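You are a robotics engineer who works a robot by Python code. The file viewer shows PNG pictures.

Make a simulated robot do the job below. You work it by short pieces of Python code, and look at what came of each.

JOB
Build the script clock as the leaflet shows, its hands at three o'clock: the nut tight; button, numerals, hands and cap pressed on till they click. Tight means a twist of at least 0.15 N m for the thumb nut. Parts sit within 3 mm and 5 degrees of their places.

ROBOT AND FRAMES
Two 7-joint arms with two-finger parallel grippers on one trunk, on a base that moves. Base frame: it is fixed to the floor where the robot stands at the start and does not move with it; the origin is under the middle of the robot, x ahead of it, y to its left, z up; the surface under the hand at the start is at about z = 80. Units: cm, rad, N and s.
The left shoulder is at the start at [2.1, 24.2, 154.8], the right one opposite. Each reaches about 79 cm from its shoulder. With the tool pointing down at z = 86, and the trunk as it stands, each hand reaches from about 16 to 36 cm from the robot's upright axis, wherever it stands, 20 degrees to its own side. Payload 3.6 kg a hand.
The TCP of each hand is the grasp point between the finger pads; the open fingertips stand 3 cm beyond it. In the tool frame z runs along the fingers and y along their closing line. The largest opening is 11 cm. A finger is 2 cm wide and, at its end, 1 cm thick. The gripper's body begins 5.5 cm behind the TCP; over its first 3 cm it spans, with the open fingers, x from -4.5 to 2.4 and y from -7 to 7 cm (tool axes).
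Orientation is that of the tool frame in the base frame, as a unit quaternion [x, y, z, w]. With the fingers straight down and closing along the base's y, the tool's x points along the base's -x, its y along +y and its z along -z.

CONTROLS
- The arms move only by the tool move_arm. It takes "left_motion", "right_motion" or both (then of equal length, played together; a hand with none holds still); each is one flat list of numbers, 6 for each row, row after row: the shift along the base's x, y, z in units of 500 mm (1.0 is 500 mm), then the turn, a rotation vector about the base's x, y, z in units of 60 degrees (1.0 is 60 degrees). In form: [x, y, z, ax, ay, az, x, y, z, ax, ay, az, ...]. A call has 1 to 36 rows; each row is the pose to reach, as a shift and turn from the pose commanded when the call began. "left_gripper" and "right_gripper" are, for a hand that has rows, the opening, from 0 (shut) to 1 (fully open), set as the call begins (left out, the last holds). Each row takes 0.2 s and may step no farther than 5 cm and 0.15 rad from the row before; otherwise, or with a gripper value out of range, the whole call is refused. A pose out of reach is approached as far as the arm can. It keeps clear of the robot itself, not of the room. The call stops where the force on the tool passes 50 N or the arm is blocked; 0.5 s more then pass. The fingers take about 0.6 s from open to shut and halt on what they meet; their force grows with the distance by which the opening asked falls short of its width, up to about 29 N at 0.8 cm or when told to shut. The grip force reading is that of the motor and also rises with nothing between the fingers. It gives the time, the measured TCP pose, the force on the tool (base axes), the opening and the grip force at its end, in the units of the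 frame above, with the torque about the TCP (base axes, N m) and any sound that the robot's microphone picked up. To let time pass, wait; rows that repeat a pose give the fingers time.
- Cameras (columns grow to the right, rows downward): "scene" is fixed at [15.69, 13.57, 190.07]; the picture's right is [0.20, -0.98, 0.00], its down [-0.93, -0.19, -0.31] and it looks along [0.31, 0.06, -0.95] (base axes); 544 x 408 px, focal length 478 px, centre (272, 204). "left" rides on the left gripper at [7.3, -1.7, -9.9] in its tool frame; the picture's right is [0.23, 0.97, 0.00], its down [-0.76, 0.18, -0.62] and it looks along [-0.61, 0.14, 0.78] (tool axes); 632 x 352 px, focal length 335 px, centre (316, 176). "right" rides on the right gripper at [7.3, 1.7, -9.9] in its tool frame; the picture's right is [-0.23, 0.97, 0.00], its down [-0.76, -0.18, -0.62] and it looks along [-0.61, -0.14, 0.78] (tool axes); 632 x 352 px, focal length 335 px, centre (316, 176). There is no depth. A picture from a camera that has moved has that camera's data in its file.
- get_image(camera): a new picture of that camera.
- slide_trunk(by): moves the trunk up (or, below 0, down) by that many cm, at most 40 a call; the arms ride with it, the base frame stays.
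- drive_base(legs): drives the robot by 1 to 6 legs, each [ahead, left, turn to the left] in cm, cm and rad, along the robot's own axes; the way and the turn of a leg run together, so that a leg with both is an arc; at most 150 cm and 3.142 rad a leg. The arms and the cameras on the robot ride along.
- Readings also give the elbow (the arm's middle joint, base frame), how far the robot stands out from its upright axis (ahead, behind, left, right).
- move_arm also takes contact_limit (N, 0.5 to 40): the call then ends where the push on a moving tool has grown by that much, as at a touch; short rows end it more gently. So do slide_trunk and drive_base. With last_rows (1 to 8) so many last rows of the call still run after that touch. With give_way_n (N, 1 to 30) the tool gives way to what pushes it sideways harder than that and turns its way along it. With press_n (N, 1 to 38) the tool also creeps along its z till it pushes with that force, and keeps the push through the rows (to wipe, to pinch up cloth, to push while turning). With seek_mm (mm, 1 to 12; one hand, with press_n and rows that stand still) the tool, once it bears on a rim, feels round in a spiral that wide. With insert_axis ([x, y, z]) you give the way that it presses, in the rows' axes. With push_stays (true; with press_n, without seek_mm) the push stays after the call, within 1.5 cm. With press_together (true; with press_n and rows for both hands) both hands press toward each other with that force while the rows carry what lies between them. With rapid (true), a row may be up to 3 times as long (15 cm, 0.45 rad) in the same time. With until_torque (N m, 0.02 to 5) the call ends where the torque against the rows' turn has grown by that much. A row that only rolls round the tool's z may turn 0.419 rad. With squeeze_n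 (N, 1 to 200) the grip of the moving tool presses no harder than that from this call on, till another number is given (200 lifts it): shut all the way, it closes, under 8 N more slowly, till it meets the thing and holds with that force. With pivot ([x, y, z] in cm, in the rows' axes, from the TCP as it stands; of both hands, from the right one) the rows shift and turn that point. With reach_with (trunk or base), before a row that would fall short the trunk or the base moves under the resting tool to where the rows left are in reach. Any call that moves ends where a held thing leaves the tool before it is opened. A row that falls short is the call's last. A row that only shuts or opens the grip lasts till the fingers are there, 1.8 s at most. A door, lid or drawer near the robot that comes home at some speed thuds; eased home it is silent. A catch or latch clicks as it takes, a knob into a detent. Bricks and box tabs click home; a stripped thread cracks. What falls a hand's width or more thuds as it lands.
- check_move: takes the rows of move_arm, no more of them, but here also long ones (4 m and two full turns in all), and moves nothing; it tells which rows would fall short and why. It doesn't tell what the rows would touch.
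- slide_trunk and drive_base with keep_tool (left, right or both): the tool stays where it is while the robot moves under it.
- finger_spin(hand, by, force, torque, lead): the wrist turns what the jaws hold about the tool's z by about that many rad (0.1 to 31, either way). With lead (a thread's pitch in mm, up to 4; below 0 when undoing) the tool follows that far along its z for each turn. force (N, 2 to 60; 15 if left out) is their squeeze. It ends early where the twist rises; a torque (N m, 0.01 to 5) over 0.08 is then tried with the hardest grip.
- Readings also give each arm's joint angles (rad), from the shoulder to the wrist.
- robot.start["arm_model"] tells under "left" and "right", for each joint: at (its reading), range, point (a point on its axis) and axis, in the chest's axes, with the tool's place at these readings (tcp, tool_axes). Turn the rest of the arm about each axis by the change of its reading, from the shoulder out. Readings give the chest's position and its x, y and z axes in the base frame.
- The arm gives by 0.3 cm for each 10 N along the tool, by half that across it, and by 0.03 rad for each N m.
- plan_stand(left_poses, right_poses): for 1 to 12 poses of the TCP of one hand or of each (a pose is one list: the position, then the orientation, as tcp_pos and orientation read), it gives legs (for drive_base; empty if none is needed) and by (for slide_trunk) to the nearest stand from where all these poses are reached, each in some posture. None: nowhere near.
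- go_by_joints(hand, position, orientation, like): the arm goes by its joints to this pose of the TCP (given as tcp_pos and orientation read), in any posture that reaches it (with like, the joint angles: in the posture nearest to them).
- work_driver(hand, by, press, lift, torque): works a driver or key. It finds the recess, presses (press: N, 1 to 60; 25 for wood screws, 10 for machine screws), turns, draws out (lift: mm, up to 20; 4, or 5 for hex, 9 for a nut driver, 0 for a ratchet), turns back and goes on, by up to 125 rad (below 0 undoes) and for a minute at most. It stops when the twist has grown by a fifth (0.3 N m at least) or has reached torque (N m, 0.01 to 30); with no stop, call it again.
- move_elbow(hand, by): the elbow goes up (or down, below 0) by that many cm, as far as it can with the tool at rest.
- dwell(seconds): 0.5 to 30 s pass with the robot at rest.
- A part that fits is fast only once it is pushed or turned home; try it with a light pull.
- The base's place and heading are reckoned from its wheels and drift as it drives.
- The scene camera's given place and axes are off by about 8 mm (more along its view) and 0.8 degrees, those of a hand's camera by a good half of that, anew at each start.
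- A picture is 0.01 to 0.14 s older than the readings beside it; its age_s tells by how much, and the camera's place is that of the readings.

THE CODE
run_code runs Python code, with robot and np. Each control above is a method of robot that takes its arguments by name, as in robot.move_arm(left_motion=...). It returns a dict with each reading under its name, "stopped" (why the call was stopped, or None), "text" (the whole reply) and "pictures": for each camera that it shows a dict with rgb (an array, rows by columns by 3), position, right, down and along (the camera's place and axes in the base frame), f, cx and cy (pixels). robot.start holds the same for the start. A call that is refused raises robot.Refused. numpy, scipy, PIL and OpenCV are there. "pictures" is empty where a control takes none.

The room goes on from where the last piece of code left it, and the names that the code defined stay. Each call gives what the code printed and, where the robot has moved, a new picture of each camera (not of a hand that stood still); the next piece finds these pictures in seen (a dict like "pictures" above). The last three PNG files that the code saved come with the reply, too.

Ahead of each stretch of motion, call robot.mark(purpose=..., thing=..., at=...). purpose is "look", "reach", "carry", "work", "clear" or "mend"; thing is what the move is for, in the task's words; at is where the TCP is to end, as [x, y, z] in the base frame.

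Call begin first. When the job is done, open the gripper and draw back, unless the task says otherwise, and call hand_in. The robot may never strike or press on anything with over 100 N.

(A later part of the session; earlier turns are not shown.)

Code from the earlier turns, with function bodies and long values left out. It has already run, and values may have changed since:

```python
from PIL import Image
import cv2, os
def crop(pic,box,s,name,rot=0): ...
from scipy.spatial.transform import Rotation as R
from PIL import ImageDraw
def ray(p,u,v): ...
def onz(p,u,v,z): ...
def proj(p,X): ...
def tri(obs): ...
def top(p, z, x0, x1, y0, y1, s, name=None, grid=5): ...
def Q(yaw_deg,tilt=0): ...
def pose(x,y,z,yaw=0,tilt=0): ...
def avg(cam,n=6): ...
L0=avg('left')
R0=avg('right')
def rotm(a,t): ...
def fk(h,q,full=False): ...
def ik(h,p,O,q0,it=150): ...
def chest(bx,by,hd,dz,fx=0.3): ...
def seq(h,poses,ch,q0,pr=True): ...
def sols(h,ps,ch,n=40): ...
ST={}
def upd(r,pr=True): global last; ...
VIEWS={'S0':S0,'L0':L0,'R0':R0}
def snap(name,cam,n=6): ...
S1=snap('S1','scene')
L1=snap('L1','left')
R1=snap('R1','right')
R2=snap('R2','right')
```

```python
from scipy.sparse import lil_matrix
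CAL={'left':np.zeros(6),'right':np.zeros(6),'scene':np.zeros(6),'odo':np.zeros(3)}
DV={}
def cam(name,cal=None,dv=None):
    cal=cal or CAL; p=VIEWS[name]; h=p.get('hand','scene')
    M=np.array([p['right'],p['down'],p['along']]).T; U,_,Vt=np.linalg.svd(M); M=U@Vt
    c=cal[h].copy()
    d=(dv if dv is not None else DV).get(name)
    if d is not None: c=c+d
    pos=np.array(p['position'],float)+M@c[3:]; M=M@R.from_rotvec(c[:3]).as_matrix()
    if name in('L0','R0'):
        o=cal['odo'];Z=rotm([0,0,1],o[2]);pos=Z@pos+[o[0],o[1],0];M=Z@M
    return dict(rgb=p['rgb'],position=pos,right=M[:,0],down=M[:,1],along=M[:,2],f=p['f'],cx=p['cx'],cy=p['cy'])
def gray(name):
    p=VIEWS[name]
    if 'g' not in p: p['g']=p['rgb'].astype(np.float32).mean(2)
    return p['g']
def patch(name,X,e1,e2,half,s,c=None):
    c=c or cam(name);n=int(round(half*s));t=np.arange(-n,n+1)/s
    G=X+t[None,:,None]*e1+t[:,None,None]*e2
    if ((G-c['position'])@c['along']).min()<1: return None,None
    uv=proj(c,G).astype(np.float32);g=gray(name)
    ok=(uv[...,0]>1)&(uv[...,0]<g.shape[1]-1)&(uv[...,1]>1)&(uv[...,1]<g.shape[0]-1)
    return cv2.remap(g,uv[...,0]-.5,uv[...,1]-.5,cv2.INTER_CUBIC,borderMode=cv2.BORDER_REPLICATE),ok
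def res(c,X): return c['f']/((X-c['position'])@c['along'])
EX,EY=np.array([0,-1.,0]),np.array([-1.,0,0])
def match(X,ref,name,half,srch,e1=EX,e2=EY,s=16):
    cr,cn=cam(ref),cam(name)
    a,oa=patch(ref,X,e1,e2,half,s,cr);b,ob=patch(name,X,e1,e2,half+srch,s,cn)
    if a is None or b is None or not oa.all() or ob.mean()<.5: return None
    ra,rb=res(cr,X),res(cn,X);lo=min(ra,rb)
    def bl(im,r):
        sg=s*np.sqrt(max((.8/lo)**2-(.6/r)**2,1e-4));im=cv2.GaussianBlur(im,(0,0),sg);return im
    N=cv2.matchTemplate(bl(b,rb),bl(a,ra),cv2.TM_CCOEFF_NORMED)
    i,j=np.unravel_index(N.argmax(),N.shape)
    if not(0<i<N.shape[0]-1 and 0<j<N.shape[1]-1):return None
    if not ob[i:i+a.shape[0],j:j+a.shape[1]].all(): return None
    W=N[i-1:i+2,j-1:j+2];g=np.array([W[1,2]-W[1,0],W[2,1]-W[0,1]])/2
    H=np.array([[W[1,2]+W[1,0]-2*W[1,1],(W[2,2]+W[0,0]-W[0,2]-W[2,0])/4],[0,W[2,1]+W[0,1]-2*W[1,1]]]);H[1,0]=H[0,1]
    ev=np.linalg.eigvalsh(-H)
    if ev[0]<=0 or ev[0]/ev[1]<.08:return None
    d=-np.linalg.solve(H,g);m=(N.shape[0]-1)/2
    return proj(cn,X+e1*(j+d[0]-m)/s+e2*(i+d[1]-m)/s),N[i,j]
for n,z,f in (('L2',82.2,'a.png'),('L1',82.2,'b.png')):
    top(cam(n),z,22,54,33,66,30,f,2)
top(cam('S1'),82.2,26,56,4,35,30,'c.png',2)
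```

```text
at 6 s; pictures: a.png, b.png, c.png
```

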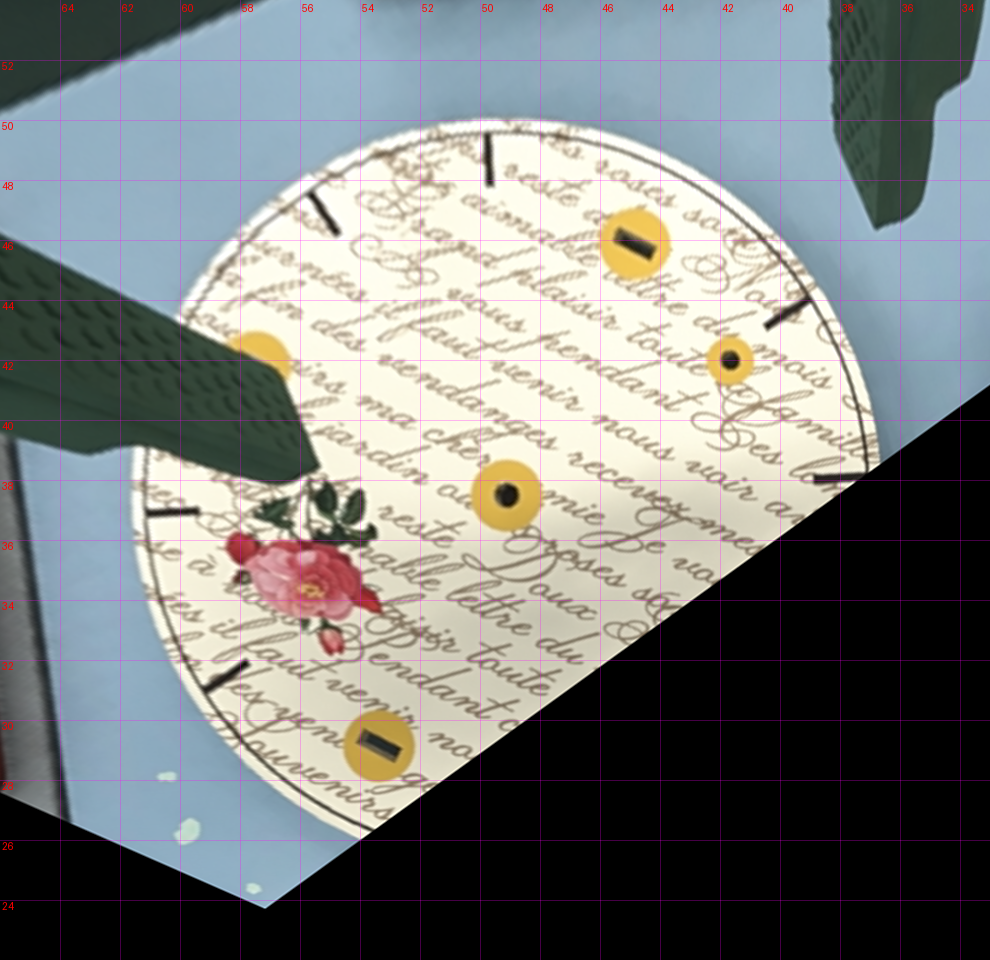

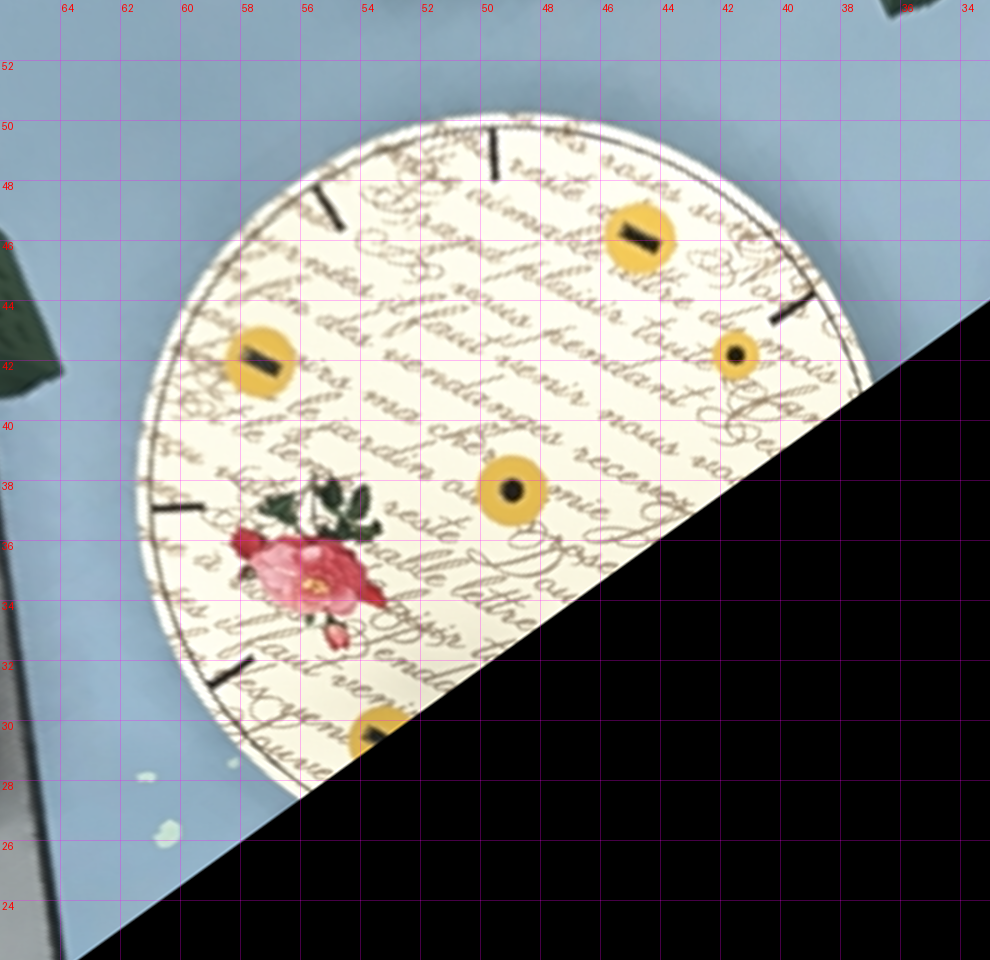

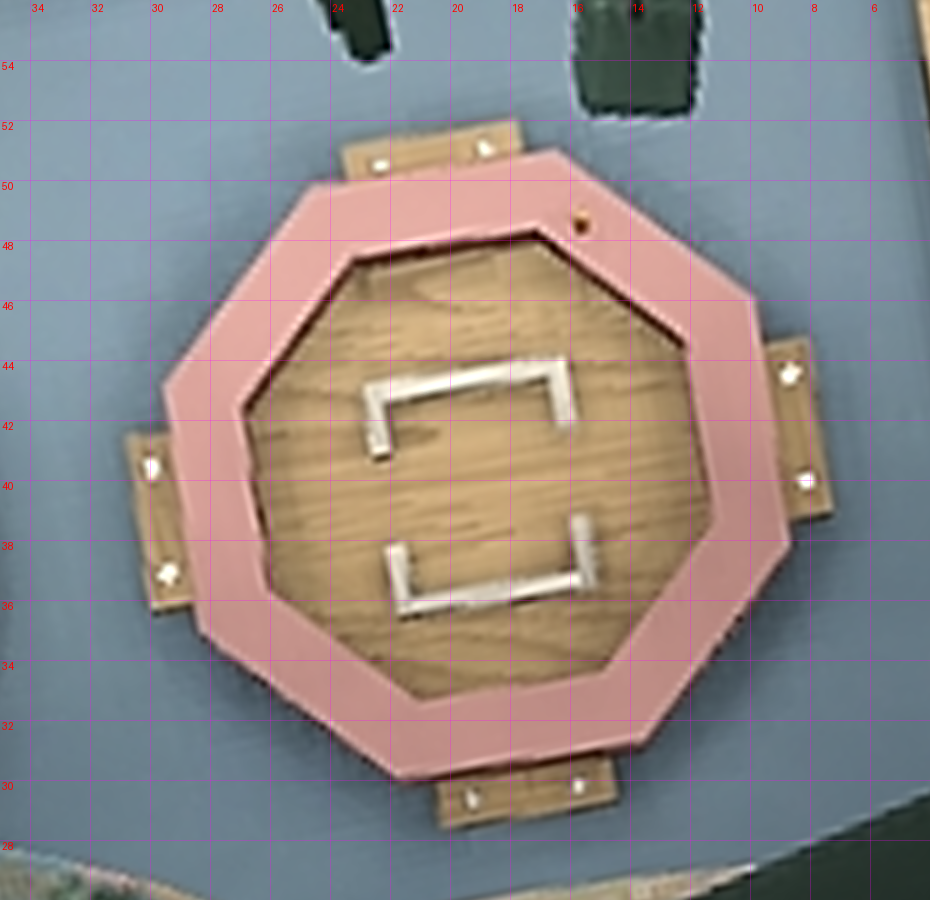

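```python
PTS={}  # name-> dict(X,obs{view:uv},ref,half,e1,e2,grp)
def addpt(nm,X,ref,half,views,srch=1.3,e1=EX,e2=EY,grp=None,thr=.8):
    X=np.array(X,float);PTS[nm]=dict(X=X,ref=ref,uv=proj(cam(ref),X),half=half,e1=e1,e2=e2,grp=grp,obs={},thr=thr)
    rematch(nm,views,srch)
def rematch(nm,views,srch=.5):
    q=PTS[nm];c=cam(q['ref']);o,d=ray(c,*q['uv']);n=np.cross(q['e1'],q['e2']);X=o+d*((q['X']-o)@n)/(d@n)
    q['obs'][q['ref']]=q['uv']
    for v in views:
        if v==q['ref']:continue
        m=match(X,q['ref'],v,q['half'],srch,q['e1'],q['e2'])
        if m is not None and m[1]>q['thr']: q['obs'][v]=m[0]
        else: q['obs'].pop(v,None)
def BA(verbose=True,sp=.03,sr=.001):
    names=[k for k,q in PTS.items() if len(q['obs'])>=2]
    vs=sorted({v for k in names for v in PTS[k]['obs'] if v[0]!='S'})
    grps=sorted({PTS[k]['grp'] for k in names if PTS[k]['grp']})
    ob={}
    for i,k in enumerate(names):
        for v,uv in PTS[k]['obs'].items(): ob.setdefault(v,[]).append((i,uv))
    ob={v:(np.array([a for a,b in l]),np.array([b for a,b in l])) for v,l in ob.items()}
    nv=21+6*len(vs);ng=nv+len(grps)
    gi=np.array([(i,grps.index(PTS[k]['grp'])) for i,k in enumerate(names) if PTS[k]['grp']],int).reshape(-1,2)
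    x0=np.r_[CAL['left'],CAL['right'],CAL['scene'],CAL['odo'],np.concatenate([DV.get(v,np.zeros(6)) for v in vs]),[np.median([PTS[k]['X'][2] for k in names if PTS[k]['grp']==g]) for g in grps],np.concatenate([PTS[k]['X'] for k in names])]
    pri=np.r_[[.006]*3,[.3]*3,[.006]*3,[.3]*3,[.01]*3,[.7]*3,.5,.5,.01,([sr]*3+[sp]*3)*len(vs)]
    def un(x): return {'left':x[:6],'right':x[6:12],'scene':x[12:18],'odo':x[18:21]},{v:x[21+6*i:27+6*i] for i,v in enumerate(vs)},x[ng:].reshape(-1,3)
    def f(x):
        cal,dv,X=un(x);o=[]
        for v,(ii,uv) in ob.items(): o.append(((proj(cam(v,cal,dv),X[ii])-uv)/(.2 if v[0]=='S' else .3)).ravel())
        o=np.concatenate(o);o=np.sign(o)*np.sqrt(4*np.log1p(o*o/4))
        return np.r_[o,x[:nv]/pri,(X[gi[:,0],2]-x[nv:ng][gi[:,1]])/.02,EXTRA(cal)]
    m=len(f(x0));Sp=lil_matrix((m,len(x0)),dtype=int);r0=0
    for v,(ii,uv) in ob.items():
        for i in ii:
            Sp[r0:r0+2,:21]=1;Sp[r0:r0+2,ng+3*i:ng+3*i+3]=1
            if v in vs: j=21+6*vs.index(v);Sp[r0:r0+2,j:j+6]=1
            r0+=2
    for j in range(nv):Sp[r0,j]=1;r0+=1
    for i,g in gi: Sp[r0,ng+3*i+2]=1;Sp[r0,nv+g]=1;r0+=1
    Sp[r0:,:21]=1
    from scipy.optimize._numdiff import approx_derivative,group_columns
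    import scipy.sparse as sps, scipy.sparse.linalg as spl
    Sp=Sp.tocsr();gc=group_columns(Sp);x=x0.copy();lam=1e-4;r=f(x)
    for it in range(40):
        J=approx_derivative(f,x,method='2-point',abs_step=1e-6,f0=r,sparsity=(Sp,gc));H=(J.T@J).tocsc();g=J.T@r
        for t in range(8):
            dx=-spl.spsolve(H+lam*sps.diags(H.diagonal()*1e-2+1e-6),g);r2=f(x+dx)
            if r2@r2<r@r:break
            lam*=10
        else:break
        imp=r@r-r2@r2;x+=dx;r=r2;lam/=5
        if imp<.02:break
    cal,dv,X=un(x);CAL.update({k:v.copy() for k,v in cal.items()});DV.update({k:v.copy() for k,v in dv.items()})
    for k,p in zip(names,X):PTS[k]['X']=p.copy()
    if verbose:
        C=np.sqrt(np.diag(np.linalg.inv(H.toarray()))[:21])
        for j,k in enumerate(('left','right','scene','odo')):print(k,np.round(CAL[k],4),'+-',np.round(C[6*j:6*j+6],4))
        print(dict(zip(grps,x[nv:ng].round(2))))
        print('; '.join('%s n%d %.2f'%(v,len(ii),np.median(np.linalg.norm(proj(cam(v),X[ii])-uv,axis=1))) for v,(ii,uv) in ob.items()))
def EXTRA(cal): return np.zeros(1)
VV=['S0','S1','L0','L1','L2','R0','R1','R2']
for nm,xy in dict(dC=(37.7,48.95),dB=(42.2,41.5),d12=(46.1,44.7),d9=(41.95,57.3),t11=(48.8,49.6),t1=(43.7,39.6),t10=(47,55.1),t8=(37.1,60.1),t7=(31.6,58.4),rose=(35.5,55.5)).items():
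    addpt(nm,[*xy,82.3],'L1',1.3,VV,grp='dial')
addpt('d6',[29.2,53.4,82.2],'L2',1.3,VV,grp='dial')
for i,xy in enumerate([(45,50),(43,46),(41,52),(40,45),(44,54),(39,42),(35,50),(33,52),(47,48)]): addpt(f'dt{i}',[*xy,82.3],'L2',1.3,['L0','L1','R1'],grp='dial')
addpt('speck',[26.3,59.7,82.2],'L2',.9,[],grp='table');PTS['speck']['X']=onz(cam('L2'),*PTS['speck']['uv'],80);rematch('speck',VV,1.3)
top(cam('R2'),80.8,42,82,-24,8,26,'a.png',2);top(cam('S1'),80.8,42,82,-24,8,26,'b.png',2)
for k,q in PTS.items():print(k,list(q['obs']))
```

```text
dC ['L1', 'S0', 'L2']
dB ['L1', 'S0', 'S1', 'L0', 'L2']
d12 ['L1', 'S0', 'L0', 'L2', 'R1']
d9 ['L1', 'S0']
t11 ['L1', 'S0', 'L0', 'L2', 'R1']
t1 ['L1', 'S0', 'S1', 'L0', 'L2']
t10 ['L1', 'S0', 'L2']
t8 ['L1', 'S0', 'L2']
t7 ['L1', 'S0', 'L2']
rose ['L1', 'S0', 'L2']
d6 ['L2', 'S0', 'S1']
dt0 ['L2', 'L0', 'L1']
dt1 ['L2', 'L0', 'L1']
dt2 ['L2', 'L1']
dt3 ['L2', 'L0', 'L1']
dt4 ['L2', 'L1']
dt5 ['L2', 'L0']
dt6 ['L2', 'L1']
dt7 ['L2', 'L1']
dt8 ['L2', 'L0', 'L1', 'R1']
speck ['L2', 'S0', 'L1']
at 6 s; pictures: a.png, b.png
```

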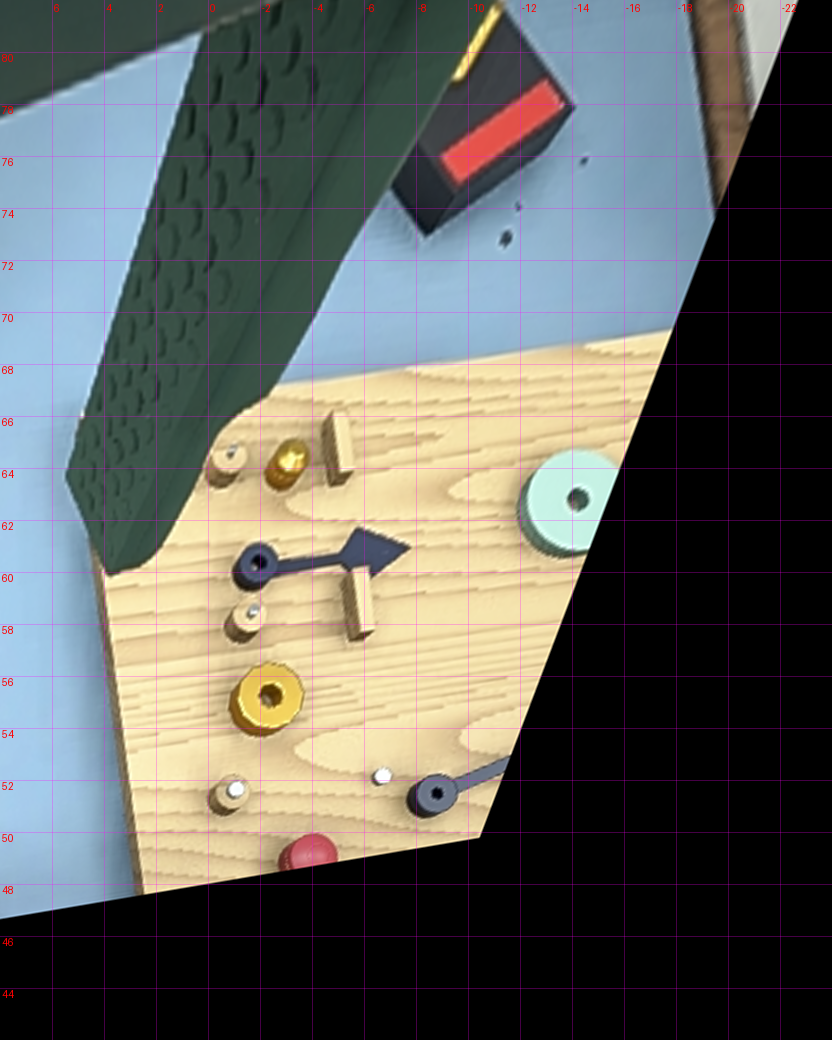

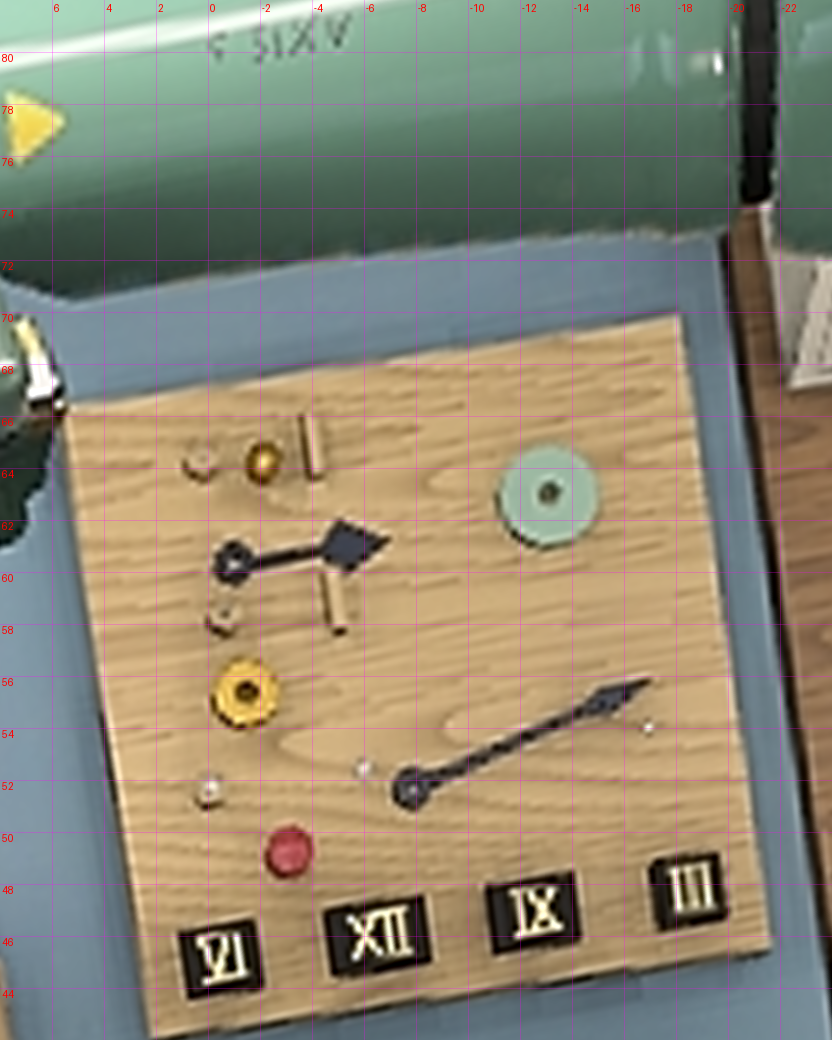

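```python
def addz(nm,xy,zpic,z,ref,half,views,srch=1.4,**k):
    uv=proj(cam(ref),[*xy,zpic]);addpt(nm,onz(cam(ref),*uv,z),ref,half,views,srch,**k)
for nm,xy in dict(VI=(45.2,-.5),XII=(46.1,-6.7),IX=(46.9,-12.6),III=(47.8,-18.6)).items(): addz(nm,xy,80.8,81.2,'S1',1.2,VV,grp='num')
addz('washer',(63.05,-13.1),80.8,81.2,'S1',1.5,VV)
addz('nut',(55.4,-1.5),80.8,81.2,'S1',1.0,VV)
addz('scr1',(52.45,-6),80.8,80.7,'S1',.6,VV);addz('scr2',(54.0,-16.9),80.8,80.7,'S1',.6,VV)
addz('mtip',(55.3,-15.4),80.8,80.9,'S1',1.2,VV);addz('htip',(61.1,-5.8),80.8,80.9,'S1',1.,VV)
addz('bc1',(66.3,5.5),80.8,80.6,'S1',1,VV,grp='board');addz('bc2',(69.9,-18.1),80.8,80.6,'S1',1,VV,grp='board')
addz('sp1',(72.8,-11.4),80.8,80,'R2',.7,VV,grp='table');addz('sp2',(75.8,-14.4),80.8,80,'R2',.7,VV,grp='table')
for i,xy in enumerate([(53.3,-4),(63.2,-9.7),(62.4,-3.8),(53.8,-10)]): addz(f'bw{i}',xy,80.8,80.6,'R2',.9,['R0','R1','L0'],grp='board')
for nm,xy in dict(c1=(49.9,24.6),c2=(51,16.4),c3=(46.1,9.9),c4=(43.1,29.6),i1=(47.4,23.2),i2=(48.3,17.1),i3=(44.5,12.2),i4=(42.3,27)).items(): addz(nm,xy,82.2,82.2,'S1',.8,VV,grp='case',thr=.88)
for nm,xy in dict(j1=(50.5,22.3),j2=(51.05,18.8),j3=(43.55,8.7),j4=(40,8.1),j5=(40.4,29.9),j6=(36.9,29.4),j7=(29.4,19.3),j8=(29.8,15.7)).items(): addz(nm,xy,82.2,81,'S1',.5,VV,grp='jig')
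for nm,xy in dict(b1=(42.9,22.5),b2=(43.7,16.5),b3=(35.9,21.5),b4=(36.7,15.5)).items(): addz(nm,xy,82.2,81.2,'S1',.9,VV,grp='brk')
BA()
for k in PTS: rematch(k,[v for v in VV if not(k[:2] in('dt','bw') and v[0]=='S')],.45)
BA()
for k,q in PTS.items():
    if k[:2]!='dt':print(k,q['X'].round(2),{v:round(float(np.linalg.norm(proj(cam(v),q['X'])-uv)),1) for v,uv in q['obs'].items()})
```

```text
left [ 0.003  0.001  0.004  0.043 -0.131 -0.321] +- [0.003 0.003 0.003 0.211 0.212 0.208]
right [0.004 0.009 0.003 0.127 0.161 0.262] +- [0.002 0.003 0.003 0.21  0.212 0.207]
scene [ 0.001 -0.001  0.011  0.299  0.05   0.299] +- [0.004 0.003 0.004 0.331 0.418 0.295]
odo [-0.149 -0.07  -0.003] +- [0.139 0.147 0.001]
{'board': np.float64(80.34), 'brk': np.float64(80.77), 'case': np.float64(81.43), 'dial': np.float64(82.24), 'jig': np.float64(80.32), 'num': np.float64(81.21), 'table': np.float64(79.31)}
L1 n19 0.08; S0 n32 0.06; L2 n20 0.04; S1 n30 0.09; L0 n28 0.12; R1 n19 0.14; R0 n12 0.10; R2 n12 0.07
left [ 0.003  0.001  0.004  0.036 -0.131 -0.325] +- [0.003 0.003 0.003 0.211 0.212 0.208]
right [0.004 0.009 0.003 0.143 0.162 0.263] +- [0.002 0.003 0.003 0.21  0.212 0.207]
scene [ 0.001 -0.001  0.011  0.343  0.074  0.311] +- [0.004 0.003 0.004 0.331 0.418 0.295]
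odo [-0.145 -0.068 -0.003] +- [0.139 0.147 0.001]
{'board': np.float64(80.35), 'brk': np.float64(80.78), 'case': np.float64(81.44), 'dial': np.float64(82.25), 'jig': np.float64(80.39), 'num': np.float64(81.22), 'table': np.float64(79.31)}
L1 n19 0.08; S0 n32 0.06; L2 n20 0.04; S1 n30 0.09; L0 n28 0.12; R1 n19 0.14; R0 n12 0.09; R2 n12 0.07
dC [37.27 48.96 82.25] {'L1': 0.1, 'S0': 0.1, 'L2': 0.1}
dB [41.76 41.46 82.25] {'L1': 0.1, 'S0': 0.1, 'S1': 0.1, 'L0': 0.0, 'L2': 0.1}
d12 [45.69 44.65 82.24] {'L1': 0.0, 'S0': 0.0, 'L0': 0.1, 'L2': 0.3, 'R1': 0.3}
d9 [41.57 57.33 82.25] {'L1': 0.0, 'S0': 0.0}
t11 [48.39 49.56 82.25] {'L1': 0.1, 'S0': 0.0, 'L0': 0.0, 'L2': 0.0, 'R1': 0.1}
t1 [43.25 39.55 82.25] {'L1': 0.2, 'S0': 0.1, 'S1': 0.1, 'L0': 0.0, 'L2': 0.0}
t10 [46.62 55.09 82.25] {'L1': 0.1, 'S0': 0.0, 'L2': 0.0}
t8 [36.71 60.18 82.25] {'L1': 0.0, 'S0': 0.0, 'L2': 0.0}
t7 [31.18 58.5  82.25] {'L1': 0.1, 'S0': 0.1, 'L2': 0.1}
rose [35.09 55.57 82.25] {'L1': 0.1, 'S0': 0.1, 'L2': 0.0}
d6 [28.89 53.28 82.25] {'L2': 0.1, 'S0': 0.1, 'S1': 0.1}
speck [25.3  62.29 79.31] {'L2': 0.1, 'S0': 0.0, 'L1': 0.1}
VI [44.96 -0.51 81.22] {'S1': 0.1, 'S0': 0.1, 'L0': 0.1, 'R0': 0.1}
XII [45.77 -6.66 81.22] {'S1': 0.1, 'S0': 0.1, 'L0': 0.1, 'R0': 0.0}
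IX [ 46.52 -12.51  81.22] {'S1': 0.1, 'S0': 0.1, 'L0': 0.2, 'R0': 0.0}
III [ 47.32 -18.48  81.22] {'S1': 0.0, 'R0': 0.0}
washer [ 62.66 -13.28  80.85] {'S1': 0.1, 'S0': 0.1, 'L0': 0.5, 'R0': 0.1, 'R1': 0.1}
nut [55.11 -1.62 81.13] {'S1': 0.1, 'S0': 0.1, 'R1': 0.2, 'R2': 0.1}
scr1 [56.67 -8.48 67.5 ] {'S1': 0.0, 'S0': 0.0}
scr2 [ 53.61 -17.    80.77] {'S1': 0.2, 'S0': 0.2, 'L0': 0.5}
mtip [ 52.12 -13.42  88.66] {'S1': 0.0, 'S0': 0.0}
htip [60.96 -6.08 80.53] {'S1': 0.1, 'S0': 0.1, 'R0': 0.3, 'R1': 0.1, 'R2': 0.2}
bc1 [66.39  5.49 80.6 ] {'S1': 1.3}
bc2 [ 69.67 -18.46  80.35] {'S1': 0.0, 'S0': 0.0, 'L0': 0.2, 'R0': 0.2, 'R1': 0.2}
sp1 [ 74.1  -11.69  79.31] {'R2': 0.0, 'S0': 0.0, 'R0': 0.1, 'R1': 0.1}
sp2 [ 77.17 -14.74  79.31] {'R2': 0.0, 'S0': 0.0, 'R1': 0.0}
bw0 [53.52 -3.61 80.35] {'R2': 0.0, 'R1': 0.0}
bw1 [63.41 -9.23 80.35] {'R2': 0.1, 'R0': 0.1, 'R1': 0.1}
bw2 [62.62 -3.34 80.35] {'R2': 0.1, 'R0': 0.2, 'R1': 0.1}
bw3 [54.03 -9.6  80.35] {'R2': 0.1, 'R0': 0.1, 'R1': 0.1, 'L0': 0.1}
c1 [50.23 24.51 81.44] {'S1': 0.2, 'S0': 0.1, 'L0': 0.3, 'R1': 0.3, 'R2': 0.1}
c2 [51.25 16.2  81.44] {'S1': 0.2, 'L0': 0.1, 'R1': 0.2, 'R2': 0.0}
c3 [46.29  9.78 81.44] {'S1': 0.1, 'L0': 0.2, 'R0': 0.1}
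c4 [43.46 29.58 81.44] {'S1': 0.1, 'S0': 0.0, 'L0': 0.2}
i1 [47.75 23.11 81.44] {'S1': 0.1, 'S0': 0.0, 'L0': 0.3, 'R1': 0.1, 'R2': 0.1}
i2 [48.54 16.98 81.44] {'S1': 0.2, 'L0': 0.4, 'R1': 0.3, 'R2': 0.1}
i3 [44.67 12.08 81.44] {'S1': 0.1, 'L0': 0.1}
i4 [42.63 26.94 81.43] {'S1': 0.1, 'S0': 0.2, 'L0': 0.5}
j1 [51.23 22.28 80.39] {'S1': 0.2, 'R1': 0.2}
j2 [51.76 18.71 80.39] {'S1': 0.2, 'R1': 0.2}
j3 [43.99  8.5  80.39] {'S1': 0.2, 'S0': 0.2, 'L0': 0.0}
j4 [40.41  7.95 80.39] {'S1': 0.2, 'L0': 0.1}
j5 [41.02 30.07 80.39] {'S1': 0.0, 'S0': 0.0}
j6 [37.46 29.59 80.39] {'S1': 0.0, 'S0': 0.0}
j7 [29.55 19.36 81.  ] {'S1': 0.5}
j8 [29.96 15.72 81.  ] {'S1': 0.4}
b1 [43.39 22.49 80.78] {'S1': 0.1, 'S0': 0.1, 'L0': 0.2}
b2 [44.13 16.43 80.78] {'S1': 0.0, 'L0': 0.1}
b3 [36.09 21.57 81.2 ] {'S1': 0.6}
b4 [36.89 15.52 81.2 ] {'S1': 0.3}
at 6 s; pictures: none, as the robot has not moved
```

```python
for k in ('scr1','mtip','bc1','j5','j6','j7','j8','b3','b4'): PTS.pop(k)
def chnow(): return np.array(ST['chest position']),np.array(ST['chest axes']).T
def jpath(h,q1,n=9):
    c,Rc=chnow();q0=np.array(ST[h+'_joint angles'])
    for s in np.linspace(0,1,n):
        p,O,pts,_=fk(h,q0+(q1-q0)*s,True);print((c+Rc@p).round(1),'z',(Rc@O)[:,2].round(2),'elbow',(c+Rc@pts[3]).round(0))
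ps=pose(35.85,62.6,96,-84)
ss=sols('left',ps,chnow(),30)
for mg,q,e in ss: print('   %.2f'%mg,q.round(2),e.round(0))
c,Rc=chnow();qL,e,a,pts=ik('left',Rc.T@(np.array(ps[:3])-c),Rc.T@R.from_quat(ps[3:]).as_matrix(),[0.87,0.96,-1.3,1.59,1.75,-1.6,-.75]);print(qL,e,a,pts[3])
jpath('left',qL)
```

```text
1.10 [ 0.66  0.73 -0.88  1.41  1.47 -1.73 -0.84] [ 19.  43. -18.]
   0.75 [ 1.23  0.82 -1.82  1.41  1.71 -1.21 -0.85] [24. 45. -8.]
   0.72 [ 0.4   0.36 -0.2   1.41  1.15 -2.15 -0.99] [ 16.  35. -26.]
   0.64 [ 1.1   0.83 -1.62  1.41 -2.23  1.32  1.56] [ 23.  45. -11.]
   0.34 [ 0.43 -0.06  0.34  1.41  2.16  2.23  0.16] [ 18.  23. -27.]
   0.08 [ 1.56 -0.32  2.4   1.41  1.22  0.86 -0.01] [32. 16. -2.]
[ 0.866  0.811 -1.239  1.414  1.564 -1.527 -0.831] 8.451778317150312e-10 1.7326886524222174e-11 [ 20.466  44.896 -14.462]
[38.  42.  96.8] z [-0. -0. -1.] elbow [ 10.  39. 110.]
[40.1 42.5 97.4] z [ 0.06  0.   -1.  ] elbow [ 11.  43. 110.]
[41.4 43.4 97.5] z [ 0.09  0.   -1.  ] elbow [ 11.  47. 111.]
[41.9 44.8 97.3] z [ 0.1  0.  -1. ] elbow [ 12.  50. 113.]
[41.7 47.  96.8] z [ 0.09  0.   -1.  ] elbow [ 12.  54. 115.]
[41.  50.  96.3] z [ 0.07  0.   -1.  ] elbow [ 12.  57. 117.]
[39.7 53.7 95.9] z [ 0.04  0.   -1.  ] elbow [ 11.  60. 119.]
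[38.  57.9 95.8] z [ 0.02  0.   -1.  ] elbow [ 10.  63. 122.]
[35.8 62.6 96. ] z [-0.  0. -1.] elbow [  9.  65. 124.]
at 6 s; pictures: none, as the robot has not moved
```

```python
def brief(r,hs=('left','right')):
    upd(r,False)
    skip=[h for h in('left','right') if h not in hs]
    for l in r['text'].split('\n'):
        if any(l.startswith(h+'_') for h in skip) or l.startswith(('stands out','chest axes','robot x','left_elbow','right_elbow')): continue
        print(l)
    return r
robot.mark(purpose='reach',thing='dial',at=ps[:3])
r=brief(robot.go_by_joints(hand='left',position=ps[:3],orientation=[float(x) for x in ps[3:]],like=[float(x) for x in qL]),['left'])
if r['stopped'] is None:
    robot.mark(purpose='reach',thing='clock movement',at=[47.5,14,100])
    r=upd(robot.slide_trunk(by=-21,keep_tool='both'))
```

```text
time_s: 8.8
left_tcp_pos: [35.87, 62.67, 96.01]
left_orientation: [0.669, 0.743, 0.001, 0.0]
left_contact_force: [-0.3, 0.0, -0.2]
left_moment: [0.01, 0.02, -0.01]
left_grip_width: 11.01
left_gripper_force: 0.0
left_joint angles: [0.846, 0.81, -1.197, 1.424, 1.559, -1.555, -0.826]
trunk travel left (down, up): [-50.5, 25.9]
chest position: [7.45, 15.93, 139.14]
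time_s: 12.4
left_tcp_pos: [35.82, 62.6, 96.07]
left_orientation: [0.669, 0.744, 0.001, 0.001]
left_contact_force: [0.2, 0.1, 0.4]
left_moment: [0.01, 0.04, 0.04]
left_grip_width: 11.01
left_gripper_force: 0.0
left_joint angles: [1.321, 1.094, -1.168, 1.944, 2.112, -2.061, -0.361]
left_elbow: [8.21, 71.44, 112.65]
right_tcp_pos: [47.67, 14.21, 100.08]
right_orientation: [-0.197, 0.98, 0.0, 0.0]
right_contact_force: [1.0, 0.6, -0.4]
right_moment: [0.01, -0.01, 0.02]
right_grip_width: 11.02
right_gripper_force: 0.0
right_joint angles: [1.862, 0.827, -1.688, 2.267, -2.075, 1.812, -2.278]
right_elbow: [52.19, -14.61, 121.04]
trunk travel left (down, up): [-29.5, 46.9]
robot x, y, heading: [6.56, 15.59, 0.395]
stands out: [52.3, 29.8, 57.9, 51.7]
chest position: [11.57, 17.62, 118.24]
chest axes: [[0.9116, 0.3821, -0.1517], [-0.3866, 0.9222, -0.0001], [0.1399, 0.0587, 0.9884]]
at 12 s; pictures: scene, left
```

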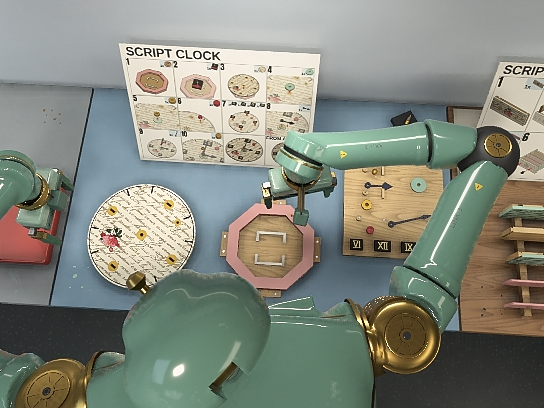

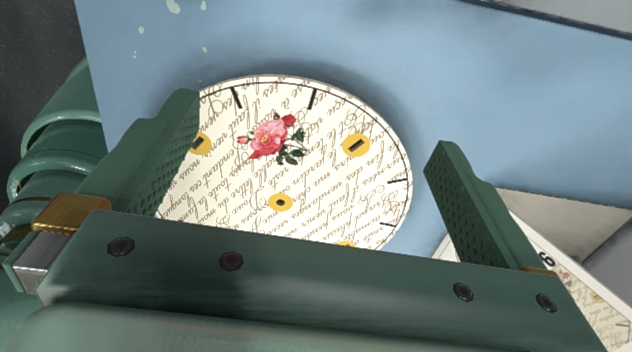

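```python
S3=snap('S3','scene');L3=snap('L3','left')
for k in PTS:
    if k[0] in 'dtr' or k=='speck': rematch(k,['L3'],.9)
for i,xy in enumerate([(38,57),(33,55),(42,55)]): addpt(f'dt{10+i}',[*xy,82.25],'L3',1.2,['L1','L2'],.9,grp='dial')
BA()
def zoom(name,X,half_px,s,fn=None,marks=()):
    c=cam(name);u,v=proj(c,X);u0,v0=int(u-half_px),int(v-half_px)
    im=Image.fromarray(c['rgb']).crop((u0,v0,u0+2*half_px,v0+2*half_px)).resize((2*half_px*s,)*2,Image.BICUBIC)
    D=ImageDraw.Draw(im,'RGBA')
    st=10 if half_px>14 else 5
    for a in range((u0//st+1)*st,u0+2*half_px,st): D.line([((a-u0)*s,0),((a-u0)*s,8)],fill=(255,0,255,255));D.text(((a-u0)*s+2,8),str(a),fill=(255,0,255,255))
    for a in range((v0//st+1)*st,v0+2*half_px,st): D.line([(0,(a-v0)*s),(8,(a-v0)*s)],fill=(255,0,255,255));D.text((10,(a-v0)*s-4),str(a),fill=(255,0,255,255))
    for m in marks:
        m=np.atleast_2d(m);q=(proj(c,m)-[u0,v0])*s
        if len(m)==1: x,y=q[0];D.line([(x-5,y),(x+5,y)],fill=(0,255,0,255));D.line([(x,y-5),(x,y+5)],fill=(0,255,0,255))
        else: D.line([tuple(a) for a in q],fill=(0,255,0,200))
    if fn: im.save(fn)
    return im
def sheet(ims,fn,cols=None):
    cols=cols or len(ims);w=max(i.width for i in ims);h=max(i.height for i in ims);rows=-(-len(ims)//cols)
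    S=Image.new('RGB',(w*cols,h*rows))
    for k,i in enumerate(ims):S.paste(i,(k%cols*w,k//cols*h))
    S.save(fn)
def topim(name,z,c,half,s,marks=(),grid=1,gam=1):
    im=top(cam(name),z,c[0]-half,c[0]+half,c[1]-half,c[1]+half,s)
    if gam!=1: im=(255*(im/255.)**gam).astype(np.uint8)
    I=Image.fromarray(im);D=ImageDraw.Draw(I,'RGBA');x1=c[0]+half;y1=c[1]+half;W=I.width
    if grid:
        for x in np.arange(np.ceil((c[0]-half)/grid)*grid,x1,grid): D.line([(0,(x1-x)*s),(W,(x1-x)*s)],fill=(255,0,255,50));D.text((2,(x1-x)*s),f'{x:g}',fill=(255,0,0,255))
        for y in np.arange(np.ceil((c[1]-half)/grid)*grid,y1,grid): D.line([((y1-y)*s,0),((y1-y)*s,W)],fill=(255,0,255,50));D.text(((y1-y)*s+2,2),f'{y:g}',fill=(255,0,0,255))
    for m in marks:
        m=np.atleast_2d(np.array(m,float));q=np.c_[(y1-m[:,1])*s,(x1-m[:,0])*s]
        if len(m)==1: x,y=q[0];D.line([(x-6,y),(x+6,y)],fill=(0,255,0,255));D.line([(x,y-6),(x,y+6)],fill=(0,255,0,255))
        else: D.line([tuple(a) for a in q],fill=(0,255,0,220))
    D.text((W-40,W-14),name,fill=(255,255,0,255))
    return I
sheet([topim(n,81.0,(77.5,-9),6,40,gam=.6) for n in('S0','R1','R2')],'a.png')
sheet([topim(n,80.78,(40.3,19.1),6,55,grid=1) for n in('S3','L0')],'b.png')
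```

```text
left [ 0.003  0.001  0.004  0.036 -0.131 -0.325] +- [0.003 0.003 0.003 0.211 0.212 0.208]
right [0.004 0.009 0.003 0.143 0.162 0.263] +- [0.002 0.003 0.003 0.21  0.212 0.207]
scene [ 0.001 -0.001  0.011  0.343  0.074  0.311] +- [0.004 0.003 0.004 0.331 0.418 0.295]
odo [-0.145 -0.068 -0.003] +- [0.139 0.147 0.001]
{'board': np.float64(80.35), 'brk': np.float64(80.78), 'case': np.float64(81.44), 'dial': np.float64(82.25), 'jig': np.float64(80.39), 'num': np.float64(81.22), 'table': np.float64(79.31)}
L1 n19 0.08; S0 n28 0.07; L2 n20 0.04; S1 n26 0.11; L0 n28 0.12; R1 n19 0.14; R0 n12 0.09; R2 n12 0.07
at 12 s; pictures: a.png, b.png
```

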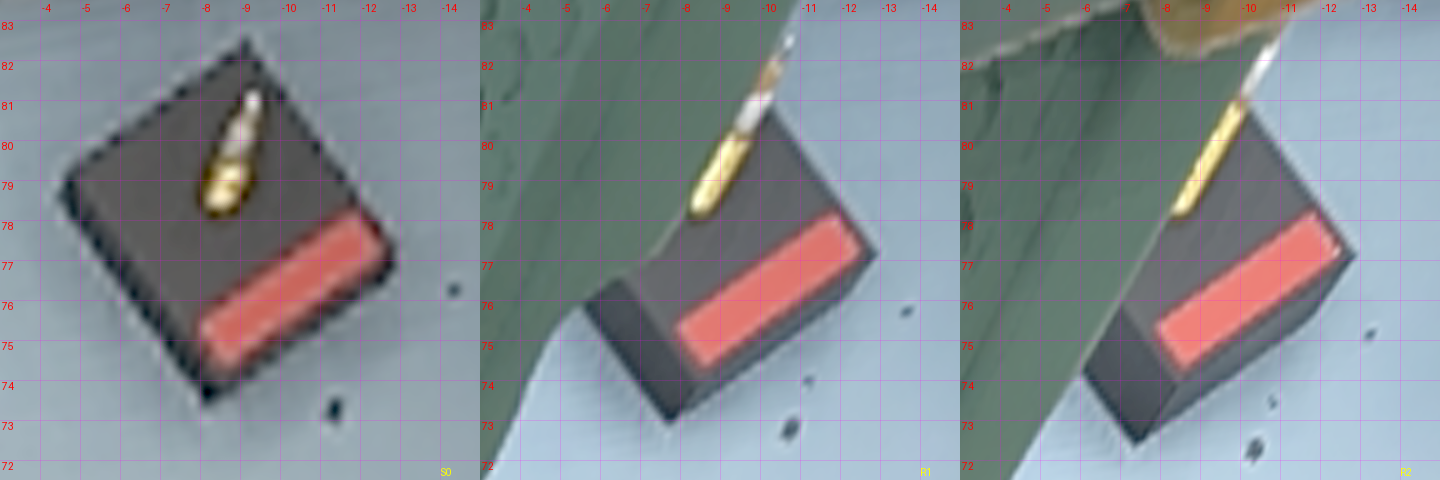

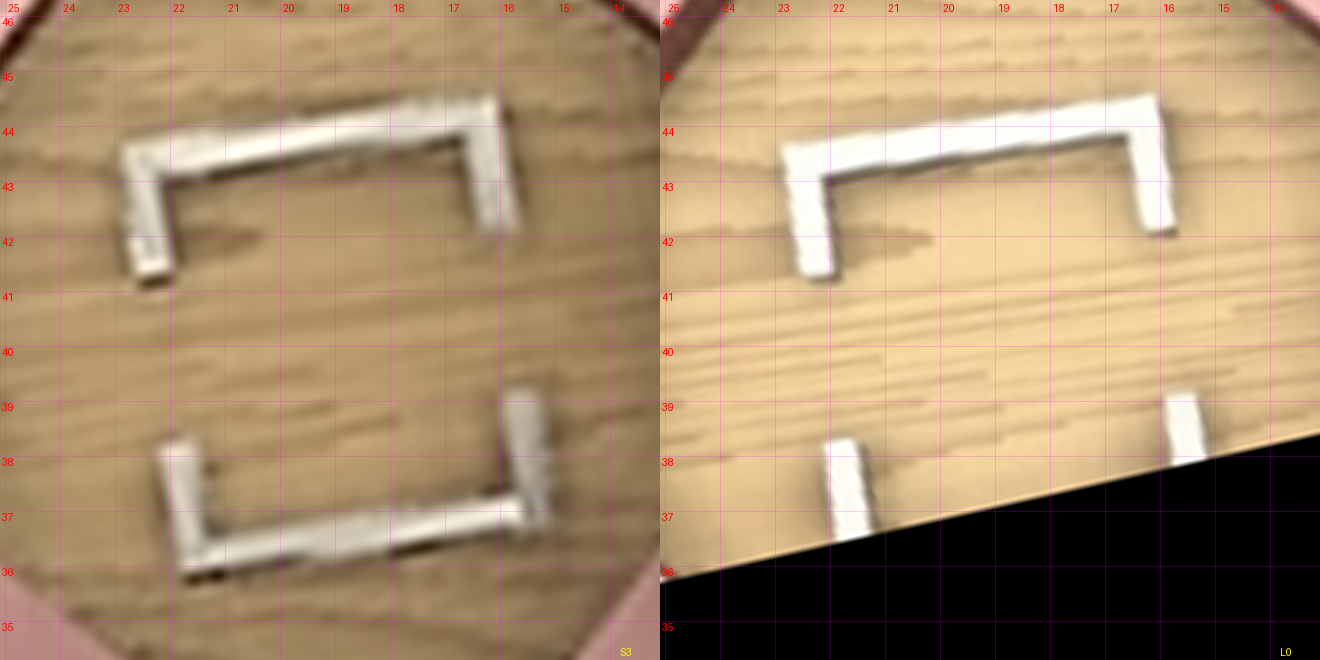

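```python
print({k:v for k,v in L3.items() if k not in('rgb','g')})
sheet([topim(n,82.25,(37.3,51),14,24,grid=2) for n in('L3','L2')],'a.png')
def ikp(h,ps,q0):
    c,Rc=chnow();return ik(h,Rc.T@(np.array(ps[:3])-c),Rc.T@R.from_quat(ps[3:]).as_matrix(),q0)
ps=pose(75.5,-10.2,93,35.5,0)
for mg,q,e in sols('right',ps,chnow(),20): print('   %.2f'%mg,q.round(2),e.round(0))
qR,e,a,pts=ikp('right',ps,[1.4,.8,-1.4,1.2,1.7,-1.4,.3]);print(qR,e,a)
jpath('right',qR,13)
```

```text
{'position': array([ 33.48,  69.56, 105.93]), 'right': array([0.944, 0.329, 0.001]), 'down': array([ 0.256, -0.739,  0.623]), 'along': array([ 0.206, -0.588, -0.782]), 'f': 335.3, 'cx': 316.0, 'cy': 176.0, 'age_s': 0.092, 'hand': 'left', 'tcp': array([35.82, 62.6 , 96.07]), 'quat': array([0.669, 0.744, 0.001, 0.001])}
   0.75 [ 1.15  0.97 -0.78  1.15  1.88 -2.11  0.53] [ 21. -49.  -6.]
   0.41 [ 1.21  0.09  0.9   1.15  0.18 -2.45 -0.19] [ 31. -29.  -9.]
   0.36 [ 1.53 -0.04  1.47  1.15 -0.73 -1.92 -0.7 ] [ 33. -26.  -1.]
   0.21 [-0.95  2.34  0.34  1.15 -1.13  1.18  2.5 ] [ 22. -46.  11.]
   0.13 [-1.02  2.24  0.59  1.15  2.48 -1.3   0.13] [ 21. -48.   9.]
[ 1.426  1.052 -1.289  1.153  2.018 -1.857  0.449] 5.417969137295691e-09 1.8108366913616088e-10
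[ 47.6  14.2 100. ] z [-0. -0. -1.] elbow [ 52. -14. 121.]
[ 45.8  18.2 101. ] z [-0.25  0.22 -0.94] elbow [ 52. -15. 120.]
[ 45.8  22.8 104.2] z [-0.41  0.49 -0.77] elbow [ 52. -15. 119.]
[ 48.6  26.8 108.7] z [-0.42  0.75 -0.52] elbow [ 52. -16. 119.]
[ 54.7  29.1 113.5] z [-0.25  0.94 -0.25] elbow [ 51. -16. 118.]
[ 63.3  28.7 116.9] z [ 0.06  1.   -0.05] elbow [ 51. -17. 117.]
[ 72.7  25.1 117.7] z [0.41 0.91 0.02] elbow [ 51. -18. 117.]
[ 80.9  18.8 115.4] z [ 0.71  0.7  -0.06] elbow [ 51. -18. 116.]
[ 86.   11.1 110.7] z [ 0.86  0.43 -0.27] elbow [ 50. -19. 115.]
[ 87.2   3.5 104.7] z [ 0.82  0.19 -0.54] elbow [ 50. -19. 115.]
[85.  -2.8 99.1] z [ 0.62  0.02 -0.78] elbow [ 49. -20. 114.]
[80.6 -7.3 95. ] z [ 0.32 -0.03 -0.95] elbow [ 49. -20. 114.]
[ 75.5 -10.2  93. ] z [-0.  0. -1.] elbow [ 49. -21. 114.]
at 12 s; pictures: a.png
```

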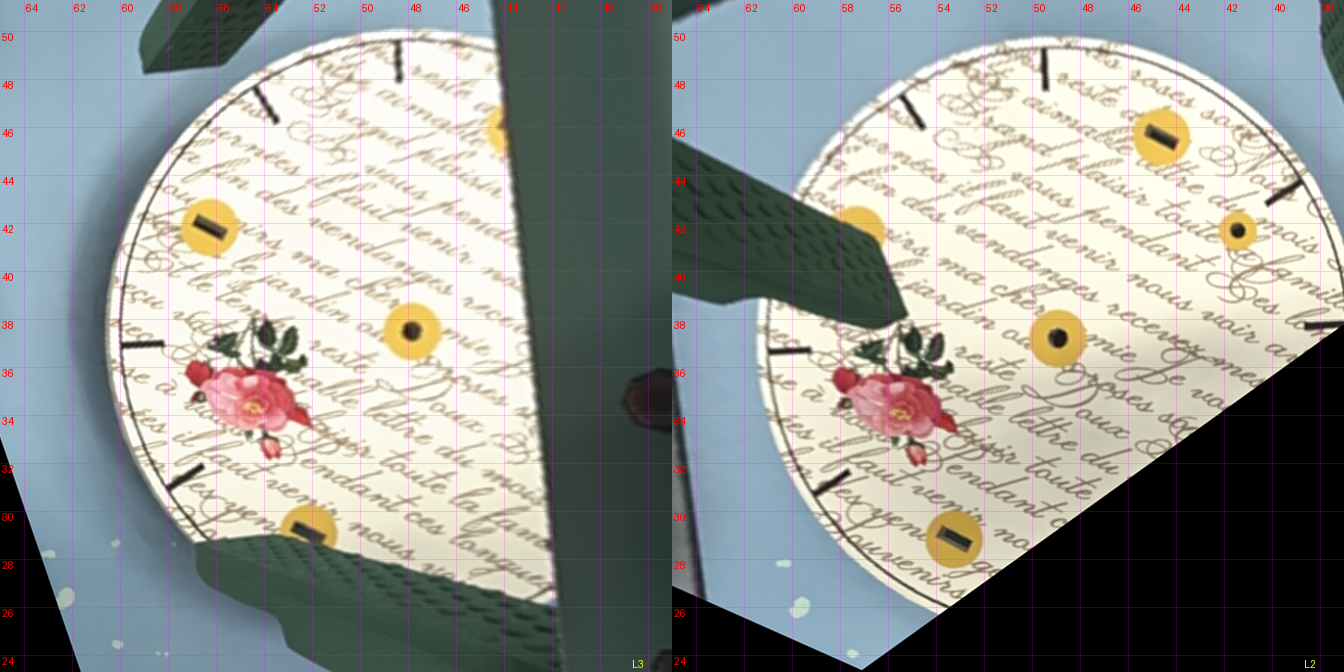

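```python
for k in PTS:
    if (k[0] in 'dtr' or k=='speck') and PTS[k]['ref']!='L3': rematch(k,['L3'],1.6)
BA()
for k in PTS:
    if (k[0] in 'dtr' or k=='speck'): rematch(k,['L1','L2','L3'],.6)
BA()
print(PTS['dC']['X'],PTS['dB']['X'],PTS['d12']['X'])
for ps in (pose(56,-3,101,25),pose(60,-8,102,30)):
    qR,e,a,pts=ikp('right',ps,[1.6,.9,-1.5,1.8,2.0,-1.9,1.3]);print(qR,e,a)
    jpath('right',qR,11)
# leaflet's top corners: on a plane through its foot line
print([tri([(cam('S0'),*a),(cam('R1'),*b)]) for a,b in [((313.5,153.5),(288.3,143))]])
```

```text
left [ 0.004  0.     0.004 -0.267 -0.449 -0.606] +- [0.002 0.002 0.003 0.079 0.148 0.165]
right [ 0.005  0.008  0.002 -0.177 -0.012  0.088] +- [0.002 0.002 0.003 0.13  0.175 0.181]
scene [0.    0.    0.011 0.547 0.237 0.564] +- [0.004 0.002 0.003 0.311 0.396 0.277]
odo [ 0.038 -0.052 -0.003] +- [0.119 0.121 0.001]
{'board': np.float64(80.52), 'brk': np.float64(80.95), 'case': np.float64(81.61), 'dial': np.float64(82.44), 'jig': np.float64(80.62), 'num': np.float64(81.4), 'table': np.float64(79.48)}
L1 n19 0.08; S0 n28 0.07; L2 n20 0.06; L3 n13 0.06; S1 n26 0.11; L0 n28 0.12; R1 n19 0.13; R0 n12 0.07; R2 n12 0.08
left [ 0.003  0.     0.004 -0.27  -0.462 -0.612] +- [0.002 0.002 0.003 0.079 0.147 0.165]
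right [ 0.005  0.008  0.002 -0.18  -0.013  0.084] +- [0.002 0.002 0.003 0.129 0.175 0.181]
scene [0.    0.    0.011 0.557 0.249 0.551] +- [0.004 0.002 0.003 0.311 0.395 0.276]
odo [ 0.036 -0.055 -0.003] +- [0.119 0.12  0.001]
{'board': np.float64(80.52), 'brk': np.float64(80.95), 'case': np.float64(81.61), 'dial': np.float64(82.44), 'jig': np.float64(80.62), 'num': np.float64(81.4), 'table': np.float64(79.48)}
L1 n22 0.08; S0 n28 0.07; L2 n22 0.07; L3 n16 0.06; S1 n26 0.11; L0 n28 0.12; R1 n19 0.13; R0 n12 0.08; R2 n12 0.08
[37.074 48.391 82.432] [41.539 40.931 82.436] [45.45  44.106 82.43 ]
[ 1.73   1.387 -1.508  2.165  2.27  -1.993  1.397] 1.0092453576860153e-07 3.149599044998339e-09
[ 47.6  14.2 100. ] z [-0. -0. -1.] elbow [ 52. -14. 121.]
[ 42.9  17.6 101.7] z [-0.31  0.25 -0.92] elbow [ 52. -16. 120.]
[ 40.3  21.6 106.5] z [-0.51  0.54 -0.67] elbow [ 51. -18. 120.]
[ 41.8  25.1 112.8] z [-0.49  0.8  -0.35] elbow [ 50. -19. 120.]
[ 47.6  26.6 118. ] z [-0.24  0.97 -0.08] elbow [ 49. -21. 119.]
[ 55.7  25.3 119.7] z [0.14 0.99 0.01] elbow [ 48. -22. 119.]
[ 63.1  21.2 117.4] z [ 0.49  0.87 -0.12] elbow [ 47. -23. 119.]
[ 66.9  15.1 112.1] z [ 0.65  0.64 -0.4 ] elbow [ 46. -25. 119.]
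[ 66.1   8.4 106.2] z [ 0.58  0.39 -0.72] elbow [ 45. -26. 118.]
[ 61.7   2.3 102.2] z [ 0.32  0.17 -0.93] elbow [ 44. -27. 118.]
[ 56.  -3. 101.] z [-0.  0. -1.] elbow [ 42. -28. 118.]
[ 1.696  1.444 -1.443  1.989  2.297 -2.048  1.107] 3.5317916396407413e-07 1.2639545793171075e-08
[ 47.6  14.2 100. ] z [-0. -0. -1.] elbow [ 52. -14. 121.]
[ 43.6  17.8 101.9] z [-0.31  0.27 -0.91] elbow [ 51. -16. 120.]
[ 42.   22.  106.9] z [-0.48  0.58 -0.66] elbow [ 51. -18. 120.]
[ 44.8  25.3 113.5] z [-0.42  0.85 -0.33] elbow [ 50. -20. 120.]
[ 51.9  26.  118.9] z [-0.13  0.99 -0.05] elbow [ 49. -21. 119.]
[ 61.   23.3 120.7] z [0.28 0.96 0.03] elbow [ 48. -23. 119.]
[ 68.8  17.4 118.2] z [ 0.62  0.78 -0.11] elbow [ 46. -24. 119.]
[ 72.4  10.  112.7] z [ 0.76  0.52 -0.4 ] elbow [ 45. -26. 118.]
[ 71.    2.8 106.9] z [ 0.64  0.27 -0.72] elbow [ 44. -27. 118.]
[ 66.1  -3.3 103. ] z [ 0.34  0.1  -0.93] elbow [ 42. -28. 118.]
[ 60.  -8. 102.] z [-0.  0. -1.] elbow [ 41. -29. 118.]
[(array([62.761, 13.21 , 86.964]), [array([-1.8, -0.1]), array([-3.5, -0.1])])]
at 12 s; pictures: none, as the robot has not moved
```

```python
ps=pose(57,-4,100,27)
qR,e,a,pts=ikp('right',ps,[1.6,.9,-1.5,1.8,2.0,-1.9,1.3]);print(qR,e,a)
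robot.mark(purpose='reach',thing='clock movement',at=ps[:3])
r=brief(robot.go_by_joints(hand='right',position=ps[:3],orientation=[float(x) for x in ps[3:]],like=[float(x) for x in qR]),['right'])
```

```text
[ 1.669  1.401 -1.477  2.127  2.23  -1.968  1.296] 6.48532319564728e-06 2.2864928148918192e-07
time_s: 17.7
right_tcp_pos: [57.03, -4.13, 99.81]
right_orientation: [-0.233, 0.972, 0.002, -0.002]
right_contact_force: [-0.2, -0.5, -0.2]
right_moment: [-0.01, 0.03, 0.02]
right_grip_width: 11.02
right_gripper_force: 0.1
right_joint angles: [1.676, 1.403, -1.487, 2.124, 2.227, -1.96, 1.286]
trunk travel left (down, up): [-29.5, 46.9]
chest position: [11.56, 17.6, 118.23]
at 18 s; pictures: scene, right
```

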